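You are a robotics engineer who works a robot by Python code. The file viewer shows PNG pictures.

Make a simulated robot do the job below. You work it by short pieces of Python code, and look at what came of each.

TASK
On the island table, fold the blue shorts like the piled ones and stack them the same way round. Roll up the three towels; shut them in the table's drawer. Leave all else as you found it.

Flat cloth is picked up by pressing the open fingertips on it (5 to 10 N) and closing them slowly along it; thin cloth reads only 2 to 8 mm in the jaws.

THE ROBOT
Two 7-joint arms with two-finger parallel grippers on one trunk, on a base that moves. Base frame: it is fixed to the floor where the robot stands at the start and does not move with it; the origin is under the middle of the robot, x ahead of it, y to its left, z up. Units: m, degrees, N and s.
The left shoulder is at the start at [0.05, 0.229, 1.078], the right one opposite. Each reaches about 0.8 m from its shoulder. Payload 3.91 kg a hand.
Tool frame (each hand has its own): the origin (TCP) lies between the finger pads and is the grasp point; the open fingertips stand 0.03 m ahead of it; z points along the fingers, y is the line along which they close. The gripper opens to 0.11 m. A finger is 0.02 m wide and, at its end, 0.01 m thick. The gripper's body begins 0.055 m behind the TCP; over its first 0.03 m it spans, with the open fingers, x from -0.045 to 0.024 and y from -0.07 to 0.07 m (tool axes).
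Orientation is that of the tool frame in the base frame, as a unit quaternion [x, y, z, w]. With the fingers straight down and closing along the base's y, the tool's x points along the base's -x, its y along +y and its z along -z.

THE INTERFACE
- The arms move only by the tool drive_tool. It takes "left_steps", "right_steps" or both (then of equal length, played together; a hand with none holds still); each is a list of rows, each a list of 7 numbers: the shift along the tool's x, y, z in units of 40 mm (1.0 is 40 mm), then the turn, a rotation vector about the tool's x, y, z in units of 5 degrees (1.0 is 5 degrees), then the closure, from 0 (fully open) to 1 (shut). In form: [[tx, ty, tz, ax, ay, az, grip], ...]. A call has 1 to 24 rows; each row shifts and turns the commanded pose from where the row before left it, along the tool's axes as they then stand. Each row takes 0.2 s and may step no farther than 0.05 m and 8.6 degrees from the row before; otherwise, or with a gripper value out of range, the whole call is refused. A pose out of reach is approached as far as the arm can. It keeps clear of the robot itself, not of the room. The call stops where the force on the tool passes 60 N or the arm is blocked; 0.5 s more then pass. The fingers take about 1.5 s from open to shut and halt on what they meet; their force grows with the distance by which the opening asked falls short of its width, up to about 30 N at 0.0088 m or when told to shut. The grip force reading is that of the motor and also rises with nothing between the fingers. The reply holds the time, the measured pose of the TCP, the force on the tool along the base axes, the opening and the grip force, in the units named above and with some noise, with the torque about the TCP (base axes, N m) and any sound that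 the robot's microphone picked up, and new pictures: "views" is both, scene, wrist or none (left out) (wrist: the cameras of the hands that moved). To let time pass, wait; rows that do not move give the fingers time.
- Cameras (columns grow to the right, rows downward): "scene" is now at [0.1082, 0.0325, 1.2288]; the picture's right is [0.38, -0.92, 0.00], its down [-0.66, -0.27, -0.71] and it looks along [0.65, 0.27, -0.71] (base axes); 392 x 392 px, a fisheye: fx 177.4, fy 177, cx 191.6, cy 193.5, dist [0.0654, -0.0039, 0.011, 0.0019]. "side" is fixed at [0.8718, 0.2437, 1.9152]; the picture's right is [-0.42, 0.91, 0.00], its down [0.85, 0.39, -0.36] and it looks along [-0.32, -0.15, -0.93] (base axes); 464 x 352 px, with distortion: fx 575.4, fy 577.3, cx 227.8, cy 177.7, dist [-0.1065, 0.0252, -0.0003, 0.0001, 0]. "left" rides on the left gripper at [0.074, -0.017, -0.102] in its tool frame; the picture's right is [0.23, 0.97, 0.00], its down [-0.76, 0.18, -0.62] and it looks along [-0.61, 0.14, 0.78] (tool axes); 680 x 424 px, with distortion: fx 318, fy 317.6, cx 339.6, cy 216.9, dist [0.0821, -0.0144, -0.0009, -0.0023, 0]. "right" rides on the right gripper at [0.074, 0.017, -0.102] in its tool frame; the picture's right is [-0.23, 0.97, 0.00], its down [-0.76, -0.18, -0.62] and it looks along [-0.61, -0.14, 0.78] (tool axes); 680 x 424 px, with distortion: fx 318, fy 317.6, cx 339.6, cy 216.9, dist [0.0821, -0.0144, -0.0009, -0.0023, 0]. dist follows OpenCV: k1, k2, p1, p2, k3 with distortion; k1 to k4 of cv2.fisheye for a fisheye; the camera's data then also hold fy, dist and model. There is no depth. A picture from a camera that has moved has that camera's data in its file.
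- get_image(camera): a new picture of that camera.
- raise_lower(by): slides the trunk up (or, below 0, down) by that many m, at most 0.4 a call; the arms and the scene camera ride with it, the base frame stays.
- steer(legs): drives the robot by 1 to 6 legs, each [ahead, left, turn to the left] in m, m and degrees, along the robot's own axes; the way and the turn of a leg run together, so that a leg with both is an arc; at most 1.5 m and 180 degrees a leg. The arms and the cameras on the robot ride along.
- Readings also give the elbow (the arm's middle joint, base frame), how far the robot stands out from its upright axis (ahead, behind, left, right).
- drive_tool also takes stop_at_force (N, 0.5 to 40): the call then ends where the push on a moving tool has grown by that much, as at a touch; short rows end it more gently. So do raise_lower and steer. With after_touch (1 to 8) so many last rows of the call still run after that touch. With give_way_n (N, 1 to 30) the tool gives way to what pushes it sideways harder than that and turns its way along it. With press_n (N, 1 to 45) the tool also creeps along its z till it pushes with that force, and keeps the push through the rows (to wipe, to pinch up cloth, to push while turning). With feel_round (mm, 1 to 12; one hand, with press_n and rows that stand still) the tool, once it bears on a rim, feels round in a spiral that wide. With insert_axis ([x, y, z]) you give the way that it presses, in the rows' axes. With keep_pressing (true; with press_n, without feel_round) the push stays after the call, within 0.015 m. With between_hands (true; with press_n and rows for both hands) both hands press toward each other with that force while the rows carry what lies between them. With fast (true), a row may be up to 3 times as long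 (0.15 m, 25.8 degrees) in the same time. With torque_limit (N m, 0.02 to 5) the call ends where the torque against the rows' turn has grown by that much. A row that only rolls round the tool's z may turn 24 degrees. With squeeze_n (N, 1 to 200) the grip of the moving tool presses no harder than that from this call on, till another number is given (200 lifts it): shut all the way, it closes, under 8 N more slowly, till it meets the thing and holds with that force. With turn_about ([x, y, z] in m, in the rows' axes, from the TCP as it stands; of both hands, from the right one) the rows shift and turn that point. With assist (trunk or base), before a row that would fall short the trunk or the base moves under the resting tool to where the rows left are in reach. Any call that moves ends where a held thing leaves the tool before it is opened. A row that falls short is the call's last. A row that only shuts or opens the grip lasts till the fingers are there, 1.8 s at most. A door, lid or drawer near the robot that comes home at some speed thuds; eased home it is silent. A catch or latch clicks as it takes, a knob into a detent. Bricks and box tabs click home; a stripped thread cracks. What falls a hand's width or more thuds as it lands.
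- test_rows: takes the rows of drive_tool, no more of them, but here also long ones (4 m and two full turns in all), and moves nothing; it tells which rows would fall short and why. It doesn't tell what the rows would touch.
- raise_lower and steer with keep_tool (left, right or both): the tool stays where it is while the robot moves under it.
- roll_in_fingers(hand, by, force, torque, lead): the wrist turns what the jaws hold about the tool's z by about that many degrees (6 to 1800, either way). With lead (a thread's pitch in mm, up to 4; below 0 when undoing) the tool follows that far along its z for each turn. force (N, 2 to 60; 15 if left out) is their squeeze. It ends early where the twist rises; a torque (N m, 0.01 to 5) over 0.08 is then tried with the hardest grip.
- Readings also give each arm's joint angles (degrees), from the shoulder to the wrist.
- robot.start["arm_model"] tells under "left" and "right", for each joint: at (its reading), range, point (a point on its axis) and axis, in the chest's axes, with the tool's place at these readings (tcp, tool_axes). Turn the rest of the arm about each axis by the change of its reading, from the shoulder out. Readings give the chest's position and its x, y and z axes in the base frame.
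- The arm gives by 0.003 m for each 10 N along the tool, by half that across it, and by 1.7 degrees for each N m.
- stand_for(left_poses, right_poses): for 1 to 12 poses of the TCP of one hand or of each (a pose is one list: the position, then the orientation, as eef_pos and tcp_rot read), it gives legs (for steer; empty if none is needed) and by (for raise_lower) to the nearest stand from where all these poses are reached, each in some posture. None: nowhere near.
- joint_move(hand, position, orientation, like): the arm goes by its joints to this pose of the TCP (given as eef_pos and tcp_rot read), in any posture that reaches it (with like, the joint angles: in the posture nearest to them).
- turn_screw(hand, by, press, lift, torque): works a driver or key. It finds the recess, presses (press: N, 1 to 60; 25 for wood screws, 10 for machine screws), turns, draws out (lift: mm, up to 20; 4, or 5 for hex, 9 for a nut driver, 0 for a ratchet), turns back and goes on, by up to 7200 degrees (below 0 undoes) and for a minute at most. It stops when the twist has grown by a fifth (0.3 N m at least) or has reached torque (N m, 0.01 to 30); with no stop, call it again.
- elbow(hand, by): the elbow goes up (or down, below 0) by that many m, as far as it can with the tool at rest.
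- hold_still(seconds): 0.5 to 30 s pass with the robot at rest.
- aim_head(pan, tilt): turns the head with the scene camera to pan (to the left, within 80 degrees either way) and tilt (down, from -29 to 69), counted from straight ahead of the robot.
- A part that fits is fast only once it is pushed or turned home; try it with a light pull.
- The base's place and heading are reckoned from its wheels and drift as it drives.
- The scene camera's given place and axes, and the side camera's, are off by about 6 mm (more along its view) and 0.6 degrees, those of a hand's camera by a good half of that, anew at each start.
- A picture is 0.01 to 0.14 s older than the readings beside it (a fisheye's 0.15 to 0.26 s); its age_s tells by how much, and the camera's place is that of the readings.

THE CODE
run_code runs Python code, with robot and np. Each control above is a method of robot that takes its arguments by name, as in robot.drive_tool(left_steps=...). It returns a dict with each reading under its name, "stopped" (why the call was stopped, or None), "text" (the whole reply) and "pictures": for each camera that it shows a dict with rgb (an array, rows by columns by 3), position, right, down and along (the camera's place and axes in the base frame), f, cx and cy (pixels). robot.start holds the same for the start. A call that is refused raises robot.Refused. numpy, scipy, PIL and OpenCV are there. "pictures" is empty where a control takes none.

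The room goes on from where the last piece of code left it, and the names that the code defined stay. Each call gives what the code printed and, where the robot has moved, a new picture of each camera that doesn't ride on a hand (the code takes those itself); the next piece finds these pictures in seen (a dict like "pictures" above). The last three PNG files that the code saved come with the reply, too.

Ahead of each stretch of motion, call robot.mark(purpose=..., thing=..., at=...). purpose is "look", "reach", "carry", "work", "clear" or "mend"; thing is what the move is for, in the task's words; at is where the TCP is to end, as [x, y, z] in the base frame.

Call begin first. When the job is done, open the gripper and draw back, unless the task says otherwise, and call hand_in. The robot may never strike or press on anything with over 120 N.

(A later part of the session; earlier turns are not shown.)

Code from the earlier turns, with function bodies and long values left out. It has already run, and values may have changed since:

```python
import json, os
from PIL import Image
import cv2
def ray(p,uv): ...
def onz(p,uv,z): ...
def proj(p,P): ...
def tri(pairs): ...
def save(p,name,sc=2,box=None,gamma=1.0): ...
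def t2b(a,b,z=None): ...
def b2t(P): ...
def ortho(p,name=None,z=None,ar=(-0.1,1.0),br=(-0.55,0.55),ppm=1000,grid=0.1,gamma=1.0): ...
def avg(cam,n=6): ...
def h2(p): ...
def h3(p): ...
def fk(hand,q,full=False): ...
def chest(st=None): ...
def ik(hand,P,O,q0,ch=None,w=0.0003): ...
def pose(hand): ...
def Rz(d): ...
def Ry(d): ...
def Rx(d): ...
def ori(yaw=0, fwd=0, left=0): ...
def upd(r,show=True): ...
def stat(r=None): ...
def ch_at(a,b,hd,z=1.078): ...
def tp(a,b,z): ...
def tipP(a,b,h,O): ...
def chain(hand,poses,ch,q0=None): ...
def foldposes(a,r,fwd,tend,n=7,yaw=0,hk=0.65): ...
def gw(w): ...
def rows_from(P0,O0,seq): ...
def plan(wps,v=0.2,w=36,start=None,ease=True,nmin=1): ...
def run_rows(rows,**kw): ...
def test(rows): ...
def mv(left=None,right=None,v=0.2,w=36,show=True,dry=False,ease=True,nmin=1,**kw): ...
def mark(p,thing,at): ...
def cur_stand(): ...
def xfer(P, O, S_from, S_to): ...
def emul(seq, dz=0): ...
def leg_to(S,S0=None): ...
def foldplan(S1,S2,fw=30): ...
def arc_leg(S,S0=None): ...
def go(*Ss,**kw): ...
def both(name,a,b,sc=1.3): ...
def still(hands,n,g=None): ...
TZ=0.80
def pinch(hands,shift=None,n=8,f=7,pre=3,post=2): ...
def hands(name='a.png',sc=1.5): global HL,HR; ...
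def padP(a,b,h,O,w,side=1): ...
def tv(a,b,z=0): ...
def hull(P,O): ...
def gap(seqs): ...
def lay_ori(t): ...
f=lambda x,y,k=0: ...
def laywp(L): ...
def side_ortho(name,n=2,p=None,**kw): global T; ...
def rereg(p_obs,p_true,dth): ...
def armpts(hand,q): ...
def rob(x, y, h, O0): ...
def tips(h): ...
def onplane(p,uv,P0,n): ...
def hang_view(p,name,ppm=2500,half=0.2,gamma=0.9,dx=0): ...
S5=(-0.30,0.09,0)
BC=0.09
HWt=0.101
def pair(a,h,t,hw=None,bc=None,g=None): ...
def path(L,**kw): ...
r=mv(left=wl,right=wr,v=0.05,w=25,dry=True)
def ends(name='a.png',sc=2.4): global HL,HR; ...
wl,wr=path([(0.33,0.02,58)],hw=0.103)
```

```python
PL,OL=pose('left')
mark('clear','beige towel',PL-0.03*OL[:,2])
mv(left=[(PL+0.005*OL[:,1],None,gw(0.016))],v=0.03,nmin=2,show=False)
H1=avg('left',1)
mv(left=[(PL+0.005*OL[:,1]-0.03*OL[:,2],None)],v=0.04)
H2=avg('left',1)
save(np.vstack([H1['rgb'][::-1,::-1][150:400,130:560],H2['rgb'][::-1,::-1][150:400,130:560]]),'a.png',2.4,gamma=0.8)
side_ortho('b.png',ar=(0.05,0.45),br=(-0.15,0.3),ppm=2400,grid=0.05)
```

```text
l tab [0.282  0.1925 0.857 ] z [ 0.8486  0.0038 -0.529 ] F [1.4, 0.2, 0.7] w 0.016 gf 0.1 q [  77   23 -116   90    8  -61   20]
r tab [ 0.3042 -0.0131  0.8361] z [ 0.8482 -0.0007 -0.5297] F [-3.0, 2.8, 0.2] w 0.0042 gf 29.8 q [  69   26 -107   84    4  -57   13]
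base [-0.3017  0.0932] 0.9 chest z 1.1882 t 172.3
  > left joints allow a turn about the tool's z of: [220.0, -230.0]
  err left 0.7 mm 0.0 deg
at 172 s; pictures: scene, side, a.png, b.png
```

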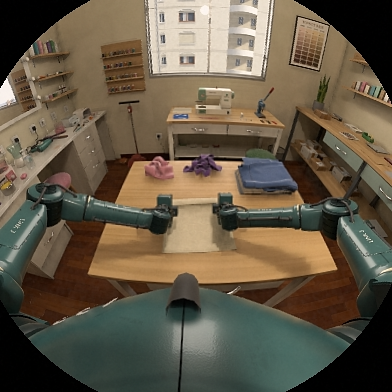

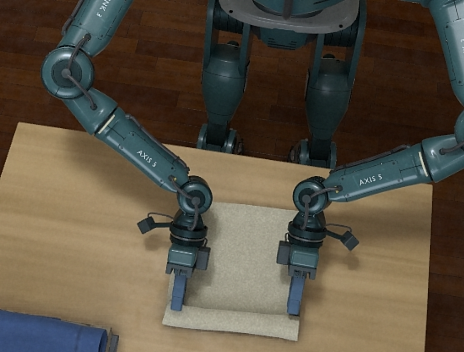

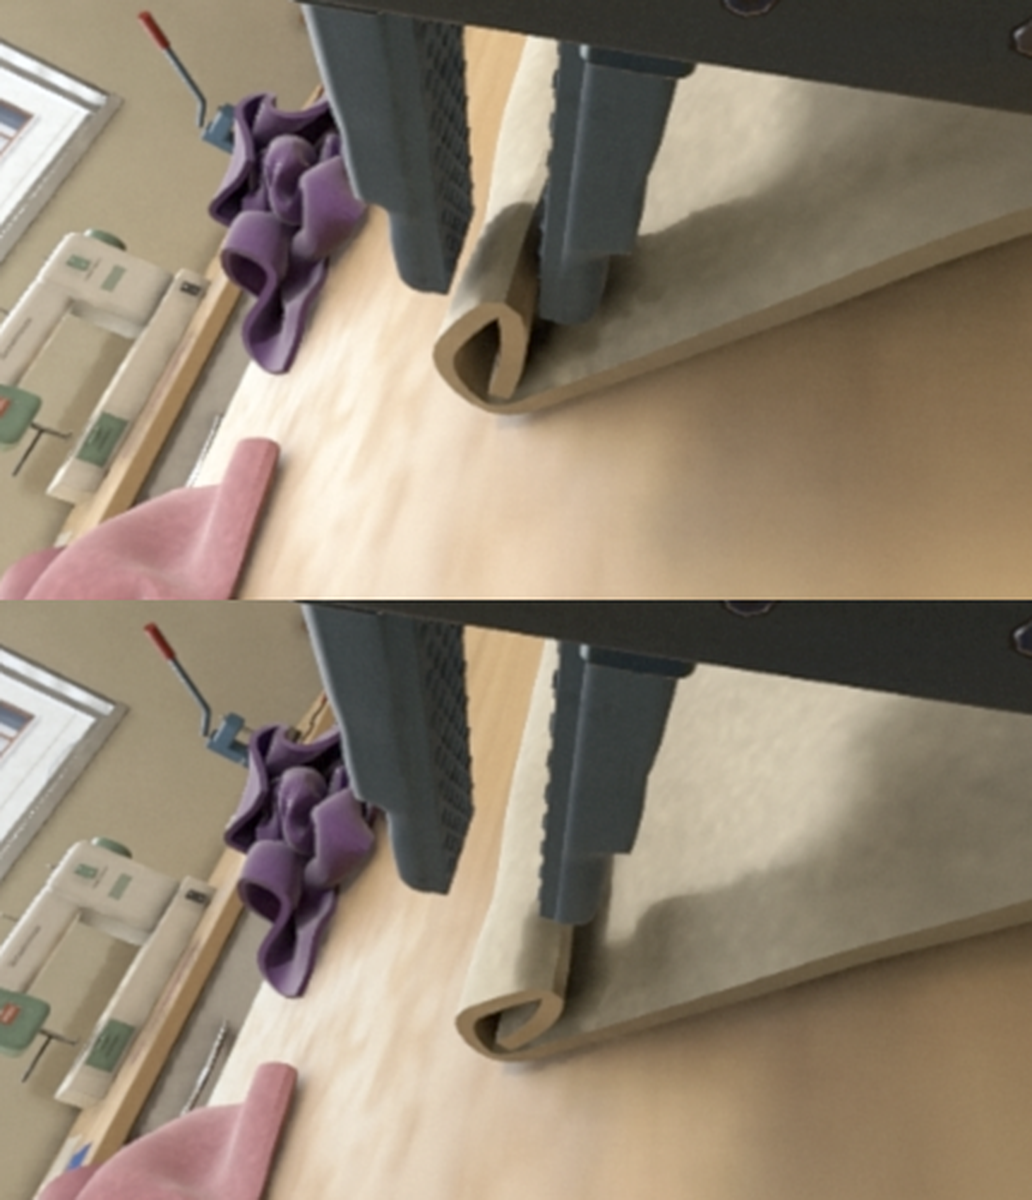

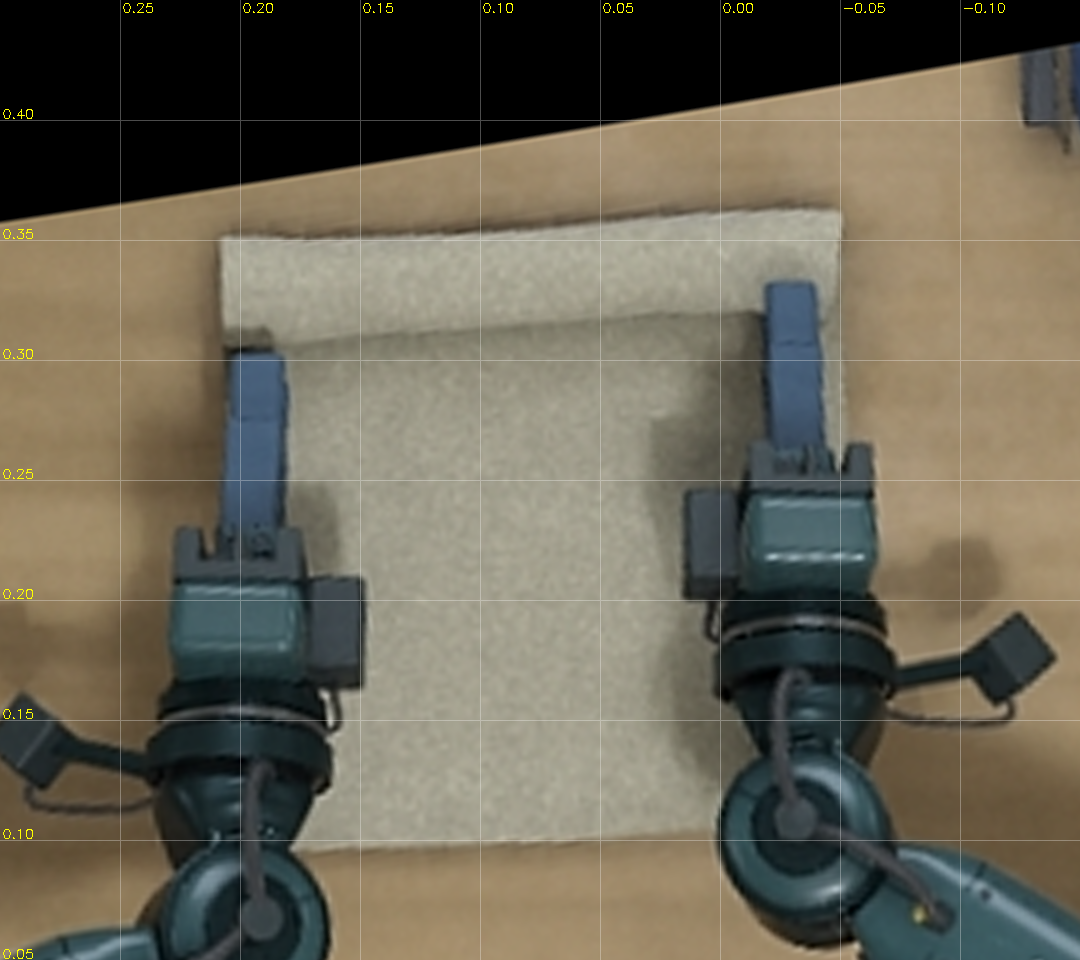

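```python
PR,OR=pose('right')
mark('clear','beige towel',PR-0.03*OR[:,2])
mv(right=[(PR-0.005*OR[:,1],None,gw(0.016)),(PR-0.005*OR[:,1]-0.03*OR[:,2],None)],v=0.04,show=False)
def xsec(p,b0,ac,ppm=5000,half=0.09,gamma=0.8):
    a=np.arange(ac-half,ac+half,1/ppm);z=np.arange(0.065,-0.015,-1/ppm)
    A,Z=np.meshgrid(a,z)
    uv=proj(p,t2b(A,b0+0*A,TZ+Z).reshape(-1,3)).reshape(*A.shape,2).astype(np.float32)
    im=cv2.remap(np.ascontiguousarray(p['rgb']),uv[...,0],uv[...,1],cv2.INTER_CUBIC);im=(255*(im/255.)**gamma).astype(np.uint8)
    ov=im.copy()
    for g in np.arange(0,0.061,0.01):
        y=int(round((0.065-g)*ppm));cv2.line(ov,(0,y),(im.shape[1],y),(255,255,255),1)
    gs=np.arange(np.ceil((ac-half)*50)/50,ac+half,0.02)
    for g in gs:
        x=int(round((g-ac+half)*ppm));cv2.line(ov,(x,0),(x,im.shape[0]),(255,255,255),1)
    im=cv2.addWeighted(ov,0.35,im,0.65,0)
    for g in np.arange(0,0.061,0.01): cv2.putText(im,f'{g:.2f}',(2,int((0.065-g)*ppm)-2),0,0.45,(255,0,0),1)
    for g in gs: cv2.putText(im,f'{g:.2f}',(int((g-ac+half)*ppm)+2,12),0,0.45,(255,0,0),1)
    return im
def secs(name,bl,br,ac):
    global HL,HR
    HL=avg('left',2);HR=avg('right',2)
    Image.fromarray(np.vstack([xsec(HL,bl,ac),xsec(HR,br,ac)])).save(name)
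secs('a.png',0.213,-0.036,0.33)
```

```text
at 174 s; pictures: scene, side, a.png
```

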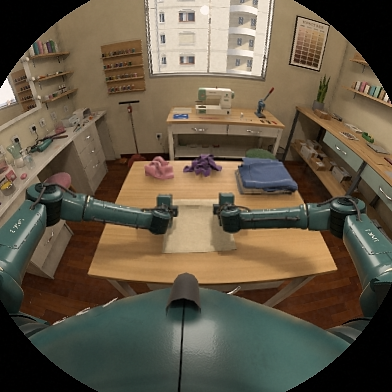

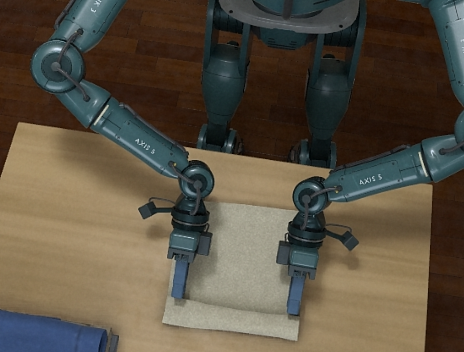

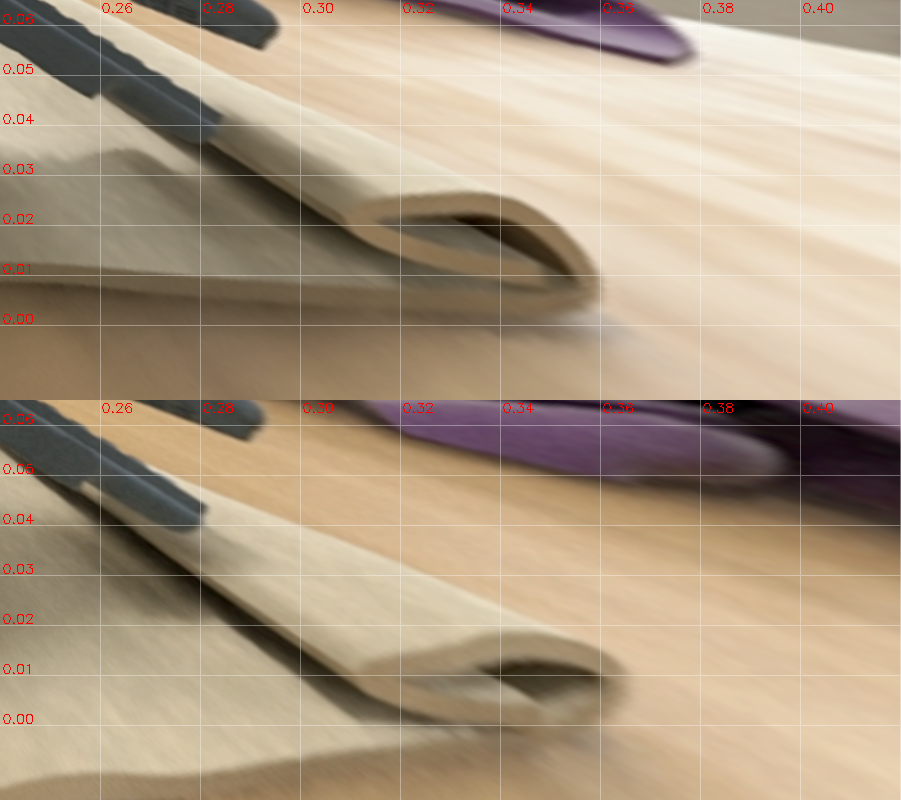

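```python
BC=0.088
mark('reach','beige towel',tp(0.37,BC+0.065,TZ+0.045))
wl,wr=path([(0.29,0.05,35)],hw=0.085,g=gw(0.025))
mv(left=wl,right=wr,v=0.12,show=False)
r=go((-0.235,0.09,0.9))
WR=0.035
def nearpad(a,h,t,w=None,**kw):
    # a,h: middle of the end face of the near finger
    w=WR if w is None else w;d=w/2+0.004
    return pair(a+d*np.cos(np.radians(t)),h+d*np.sin(np.radians(t)),t,g=gw(w),**kw)
def npath(L,**kw):
    w=[nearpad(*x,**kw) for x in L];return [x[0] for x in w],[x[1] for x in w]
wl,wr=npath([(0.35,0.04,8),(0.347,0.016,5)],hw=0.068)
r=mv(left=wl,right=wr,v=0.08,dry=True)
assert 'every row' in r['text']
mv(left=wl,right=wr,v=0.08)
secs('a.png',0.213,-0.04,0.33);both('b.png',HL,HR,1.5)
```

```text
legs [[ 0.067 -0.004 -0.   ]]
l tab [0.3409 0.1695 0.8744] z [ 0.5755 -0.002  -0.8178] F [0.9, 0.1, 0.7] w 0.0253 gf 0.0 q [  85   20 -113   86   48  -57   -3]
r tab [ 0.3416 -0.0001  0.8743] z [ 0.5732 -0.0008 -0.8194] F [-1.6, 1.7, -0.2] w 0.0246 gf 0.1 q [  79   26 -103   89   43  -62   -9]
base [-0.2333  0.0873] 0.9 chest z 1.187 t 176.8
7 rows: every row is in reach
l tab [0.3653 0.1557 0.8482] z [ 0.0879 -0.0051 -0.9961] F [-0.2, -0.2, 2.1] w 0.0349 gf 0.3 q [  79    4 -102   44   88  -69  -49]
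r tab [0.3653 0.0197 0.8486] z [ 0.0887  0.0006 -0.9961] F [-0.1, -0.1, 0.0] w 0.0346 gf 0.1 q [ 76   9 -94  49  80 -72 -47]
base [-0.233   0.0873] 0.9 chest z 1.187 t 178.7
  > left joints allow a turn about the tool's z of: [120.0, -220.0]
  > right joints allow a turn about the tool's z of: [220.0, -120.0]
  err left 0.7 mm 0.3 deg
  err right 1.0 mm 0.2 deg
at 179 s; pictures: scene, side, a.png, b.png
```

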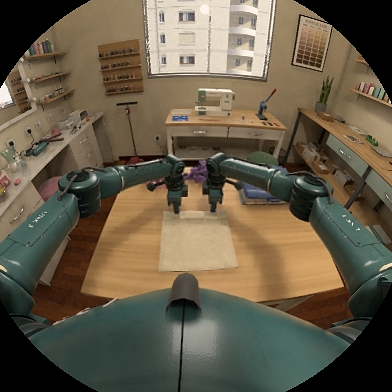

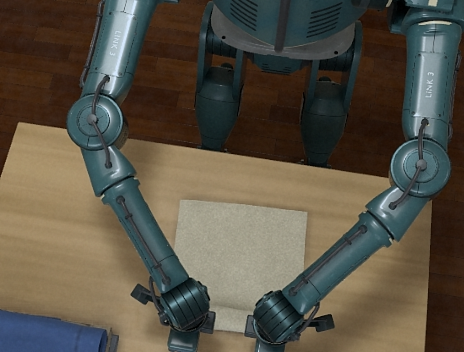

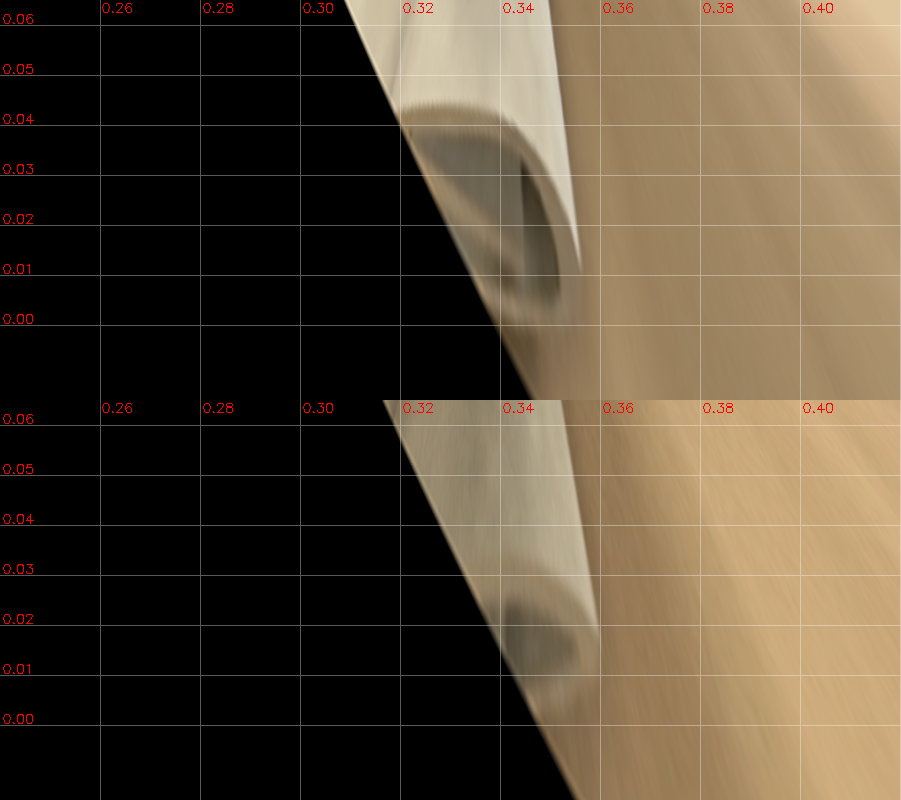

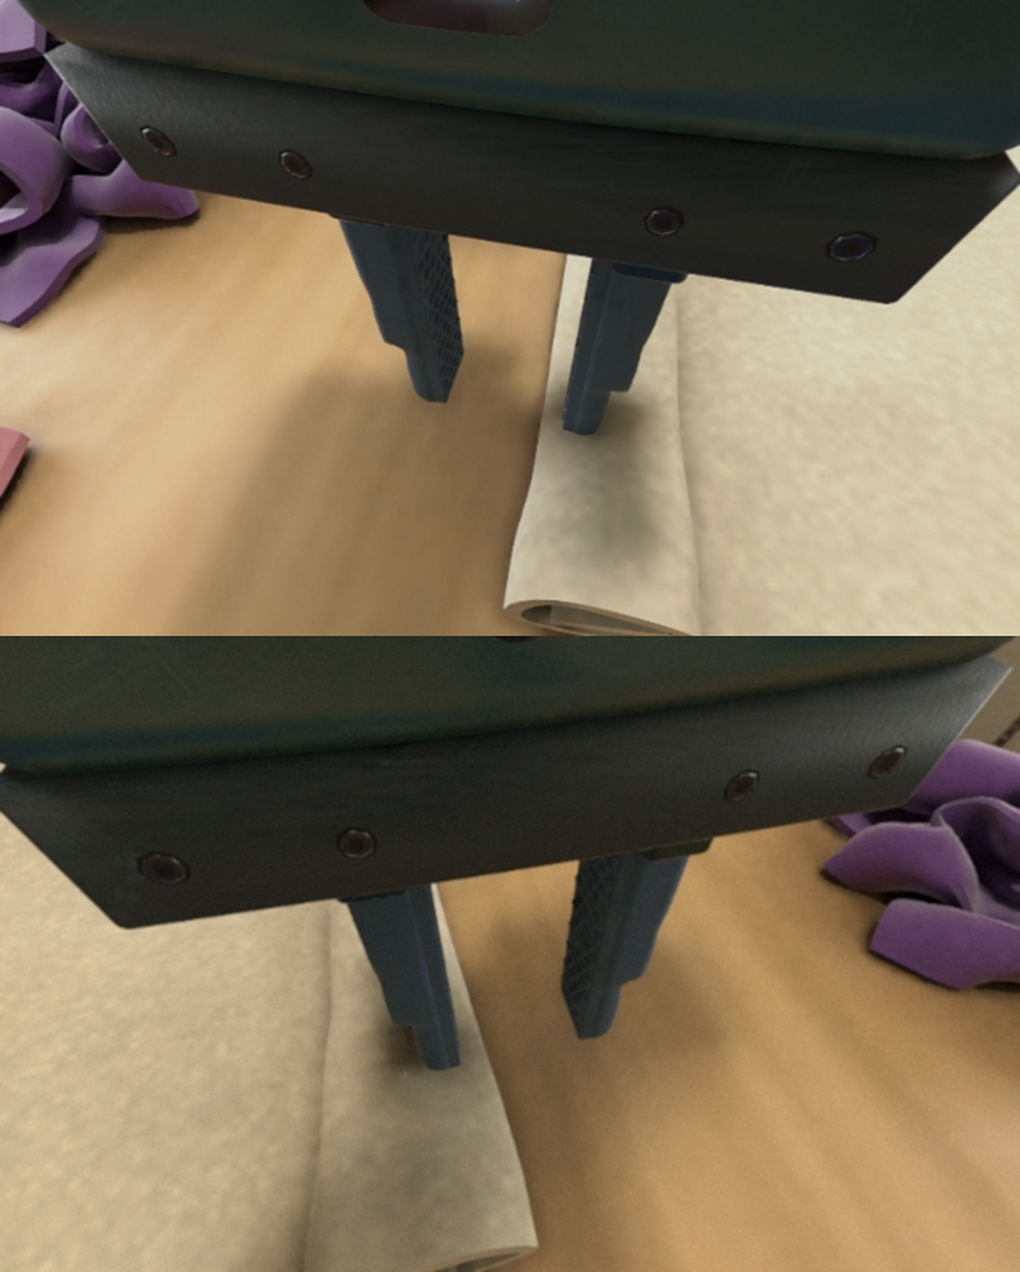

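```python
DZ={'left':0.0035,'right':0.0}
def pair(a,h,t,hw=None,bc=None,g=None,sk=0.0):
    hw=HWt if hw is None else hw;bc=BC if bc is None else bc
    OL,OR=ori(-90,t),ori(90,t)
    return (tipP(a+sk,bc+hw,h+DZ['left'],OL),OL,g),(tipP(a-sk,bc-hw,h+DZ['right'],OR),OR,g)
wl,wr=npath([(0.342,0.0155,5),(0.30,0.0165,5)],hw=0.068)
mark('work','beige towel',wl[-1][0])
mv(left=wl,right=wr,v=0.04)
hands()
side_ortho('b.png',ar=(0.05,0.45),br=(-0.15,0.3),ppm=2400,grid=0.05)
```

```text
l tab [0.3196 0.1568 0.8517] z [ 0.0908  0.0045 -0.9959] F [0.4, 0.0, 0.6] w 0.0349 gf 0.0 q [  82   12 -105   64   85  -68  -36]
r tab [0.319  0.0204 0.8479] z [ 0.0888  0.0003 -0.9961] F [-0.1, 0.2, -0.2] w 0.0346 gf 0.1 q [ 77  16 -98  68  78 -72 -35]
base [-0.233   0.0873] 0.9 chest z 1.1877 t 180.4
  > left joints allow a turn about the tool's z of: [130.0, -210.0]
  > right joints allow a turn about the tool's z of: [210.0, -130.0]
  err left 1.1 mm 0.3 deg
  err right 0.6 mm 0.3 deg
at 180 s; pictures: scene, side, a.png, b.png
```

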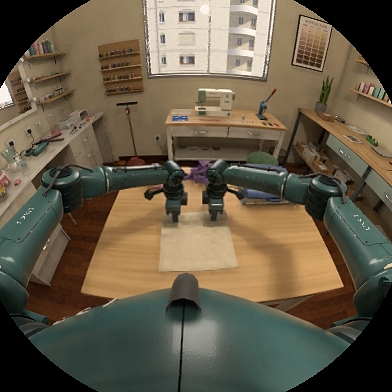

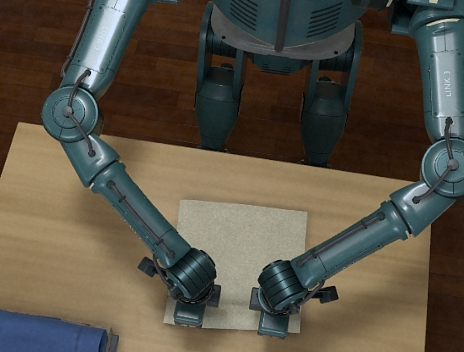

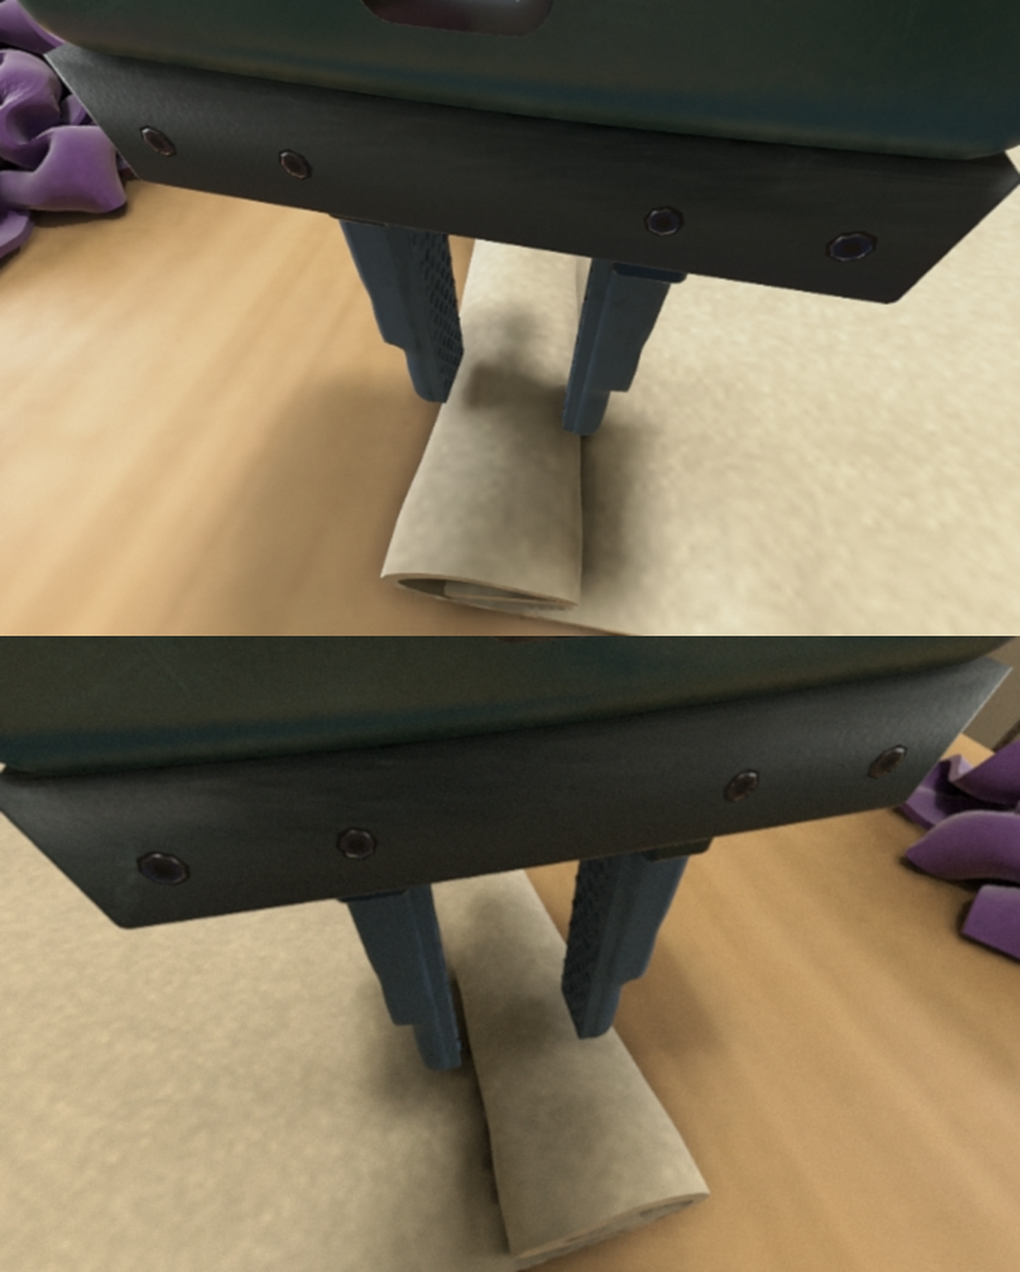

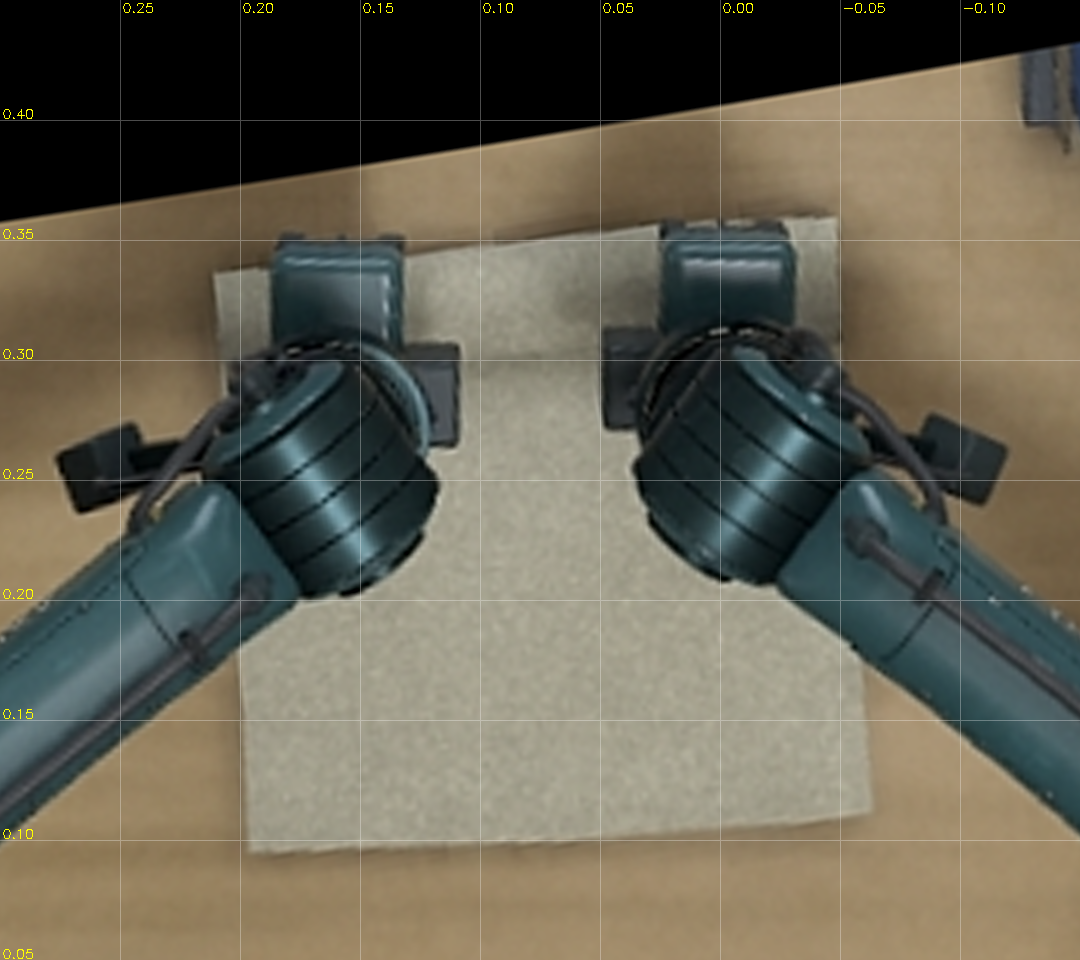

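```python
def tops(name,ac,z=0.812,half=0.08,ppm=3200,take=True,bw=(-0.02,0.17)):
    global HL,HR
    if take: HL=avg('left',2);HR=avg('right',2)
    ortho(HL,'_l.png',z=z+DZ['left'],ar=(ac-half,ac+half),br=(BC+bw[0],BC+bw[1]),ppm=ppm,grid=0.02)
    ortho(HR,'_r.png',z=z,ar=(ac-half,ac+half),br=(BC-bw[1],BC-bw[0]),ppm=ppm,grid=0.02)
    A=np.array(Image.open('_l.png'));B=np.array(Image.open('_r.png'));os.remove('_l.png');os.remove('_r.png')
    Image.fromarray(np.hstack([A,B])).save(name)
tops('a.png',0.33)
```

```text
at 180 s; pictures: a.png
```

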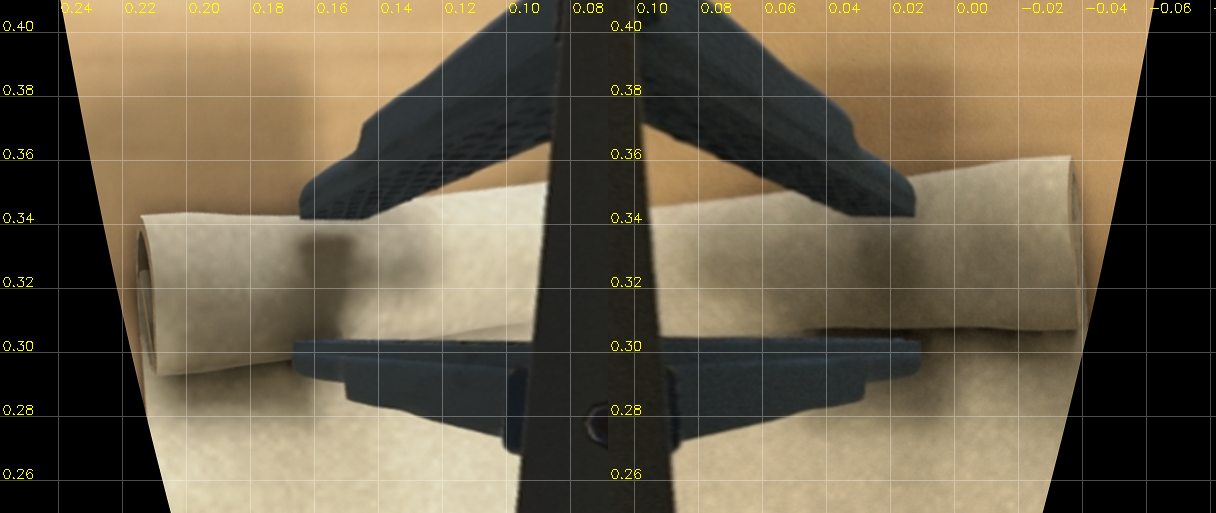

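```python
HWt=0.07
def grip_wp(a,h,t,w,sk=0.0): return pair(a,h,t,g=gw(w),sk=sk)
def gpath(L,sk=0.0):
    w=[grip_wp(*x,sk=sk) for x in L];return [x[0] for x in w],[x[1] for x in w]
wl,wr=gpath([(0.325,0.026,0,0.06),(0.326,0.004,-4,0.062)],sk=-0.004)
r=mv(left=wl,right=wr,v=0.06,dry=True);assert 'every row' in r['text']
mark('reach','beige towel',wl[-1][0])
mv(left=wl,right=wr,v=0.06,show=False)
wl,wr=gpath([(0.334,0.0045,-4,0.028)],sk=-0.004)
mark('work','beige towel',wl[-1][0])
mv(left=wl,right=wr,v=0.02,nmin=6)
tops('a.png',0.33);both('b.png',HL,HR,1.5)
```

```text
5 rows: every row is in reach
l tab [0.332  0.1583 0.8381] z [-0.0748 -0.0026 -0.9972] F [-0.2, -0.5, 1.3] w 0.0282 gf 0.9 q [  78    4 -101   44   93  -76  -51]
r tab [0.3399 0.0185 0.8349] z [-0.0695  0.0038 -0.9976] F [0.2, -0.5, 0.0] w 0.0282 gf 0.0 q [ 75   7 -94  45  86 -78 -50]
base [-0.233   0.0873] 0.9 chest z 1.1877 t 183.9
  > left joints allow a turn about the tool's z of: [120.0, -220.0]
  > right joints allow a turn about the tool's z of: [220.0, -120.0]
  err left 0.3 mm 0.3 deg
  err right 0.7 mm 0.3 deg
at 184 s; pictures: scene, side, a.png, b.png
```

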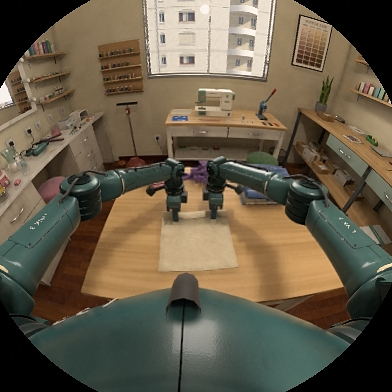

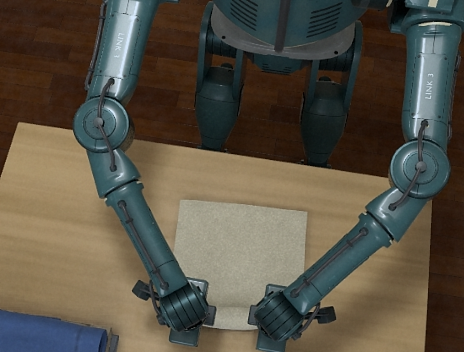

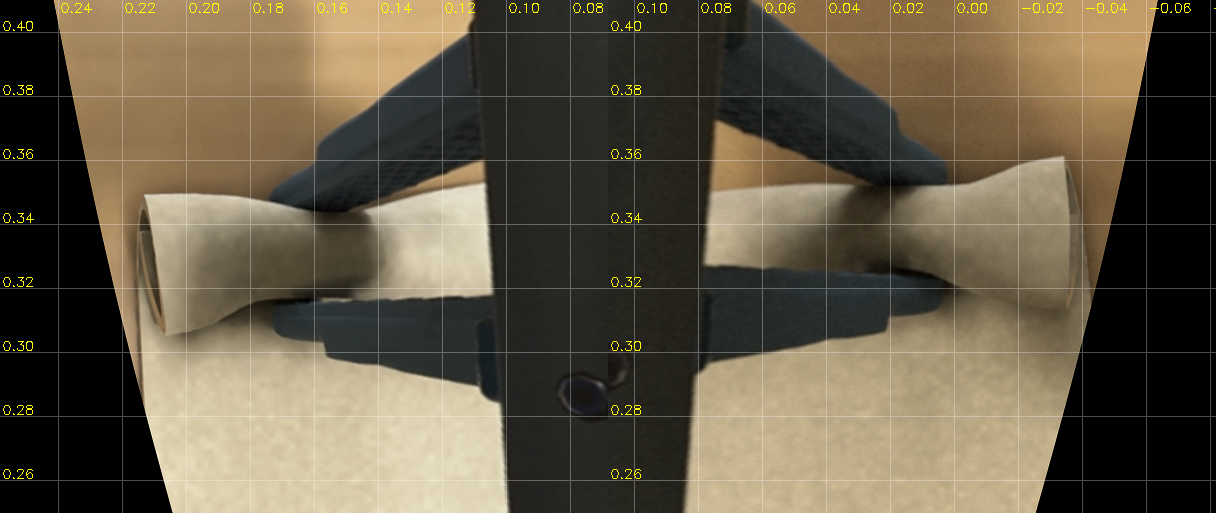

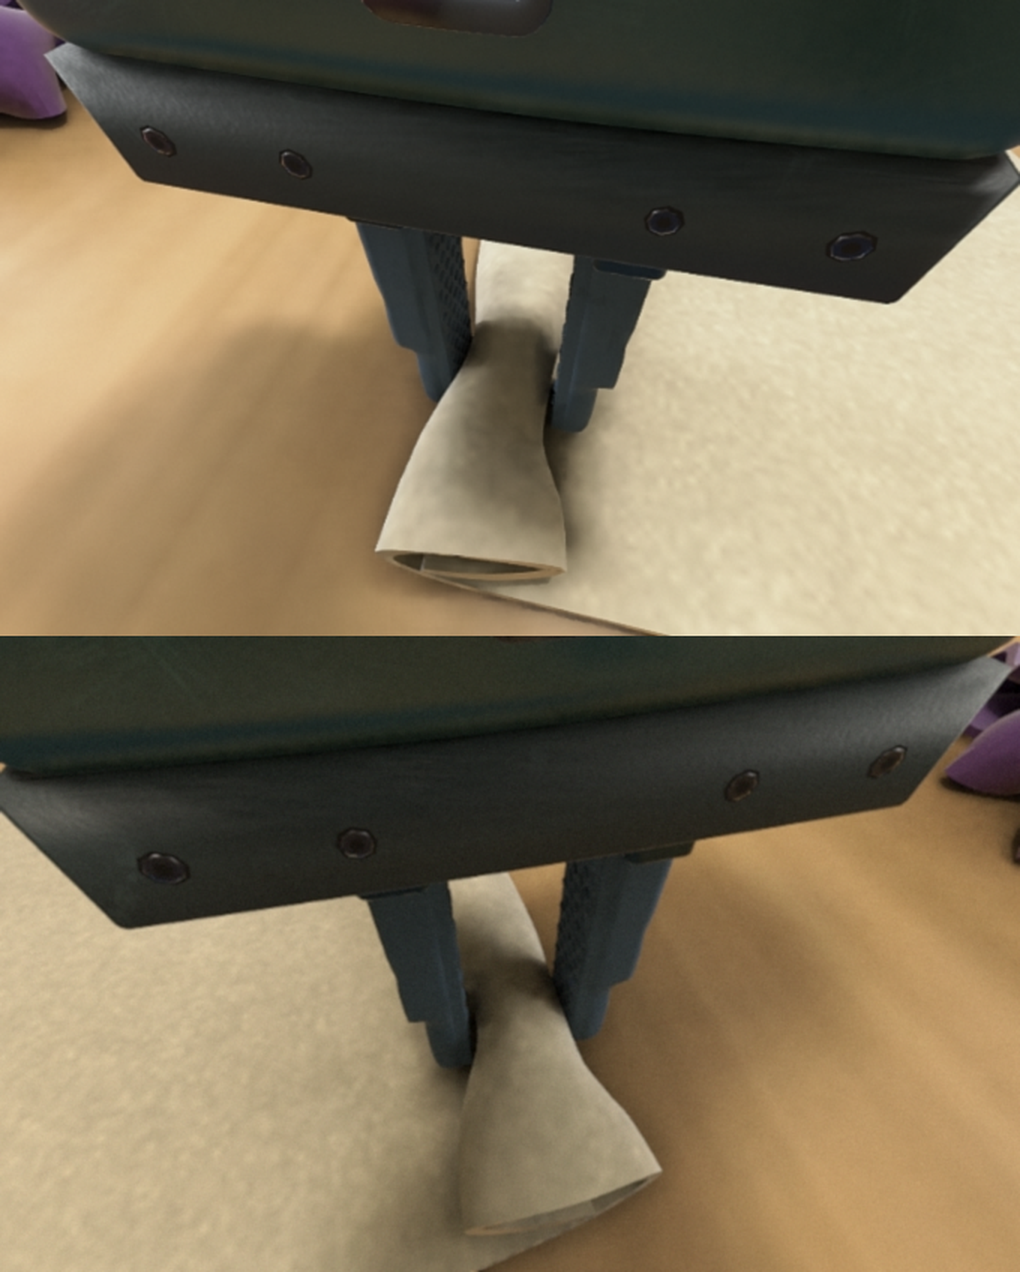

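```python
wl,wr=gpath([(0.329,0.014,20,0.026),(0.323,0.021,42,0.026),(0.317,0.026,62,0.026)],sk=-0.003)
r=mv(left=wl,right=wr,v=0.06,w=35,dry=True);assert 'every row' in r['text']
mark('work','beige towel',wl[-1][0])
mv(left=wl,right=wr,v=0.06,w=35)
secs('a.png',0.214,-0.038,0.31);both('b.png',HL,HR,1.5)
side_ortho('c.png',ar=(0.05,0.45),br=(-0.15,0.3),ppm=2400,grid=0.05)
```

```text
11 rows: every row is in reach
l tab [0.2878 0.1584 0.8424] z [ 0.8846  0.0032 -0.4664] F [1.3, 0.0, 1.3] w 0.0269 gf 0.0 q [  76   17 -124   98    2  -75   31]
r tab [0.2938 0.0179 0.8398] z [ 0.8792 -0.002  -0.4765] F [-3.3, 2.5, 0.1] w 0.0272 gf 0.1 q [  68   24 -113   98   -3  -74   22]
base [-0.233   0.0873] 0.9 chest z 1.1871 t 186.7
  > left joints allow a turn about the tool's z of: [220.0, -220.0]
  > right joints allow a turn about the tool's z of: [220.0, -220.0]
  err left 1.3 mm 0.5 deg
  err right 0.5 mm 0.5 deg
at 187 s; pictures: scene, side, a.png, b.png, c.png
```

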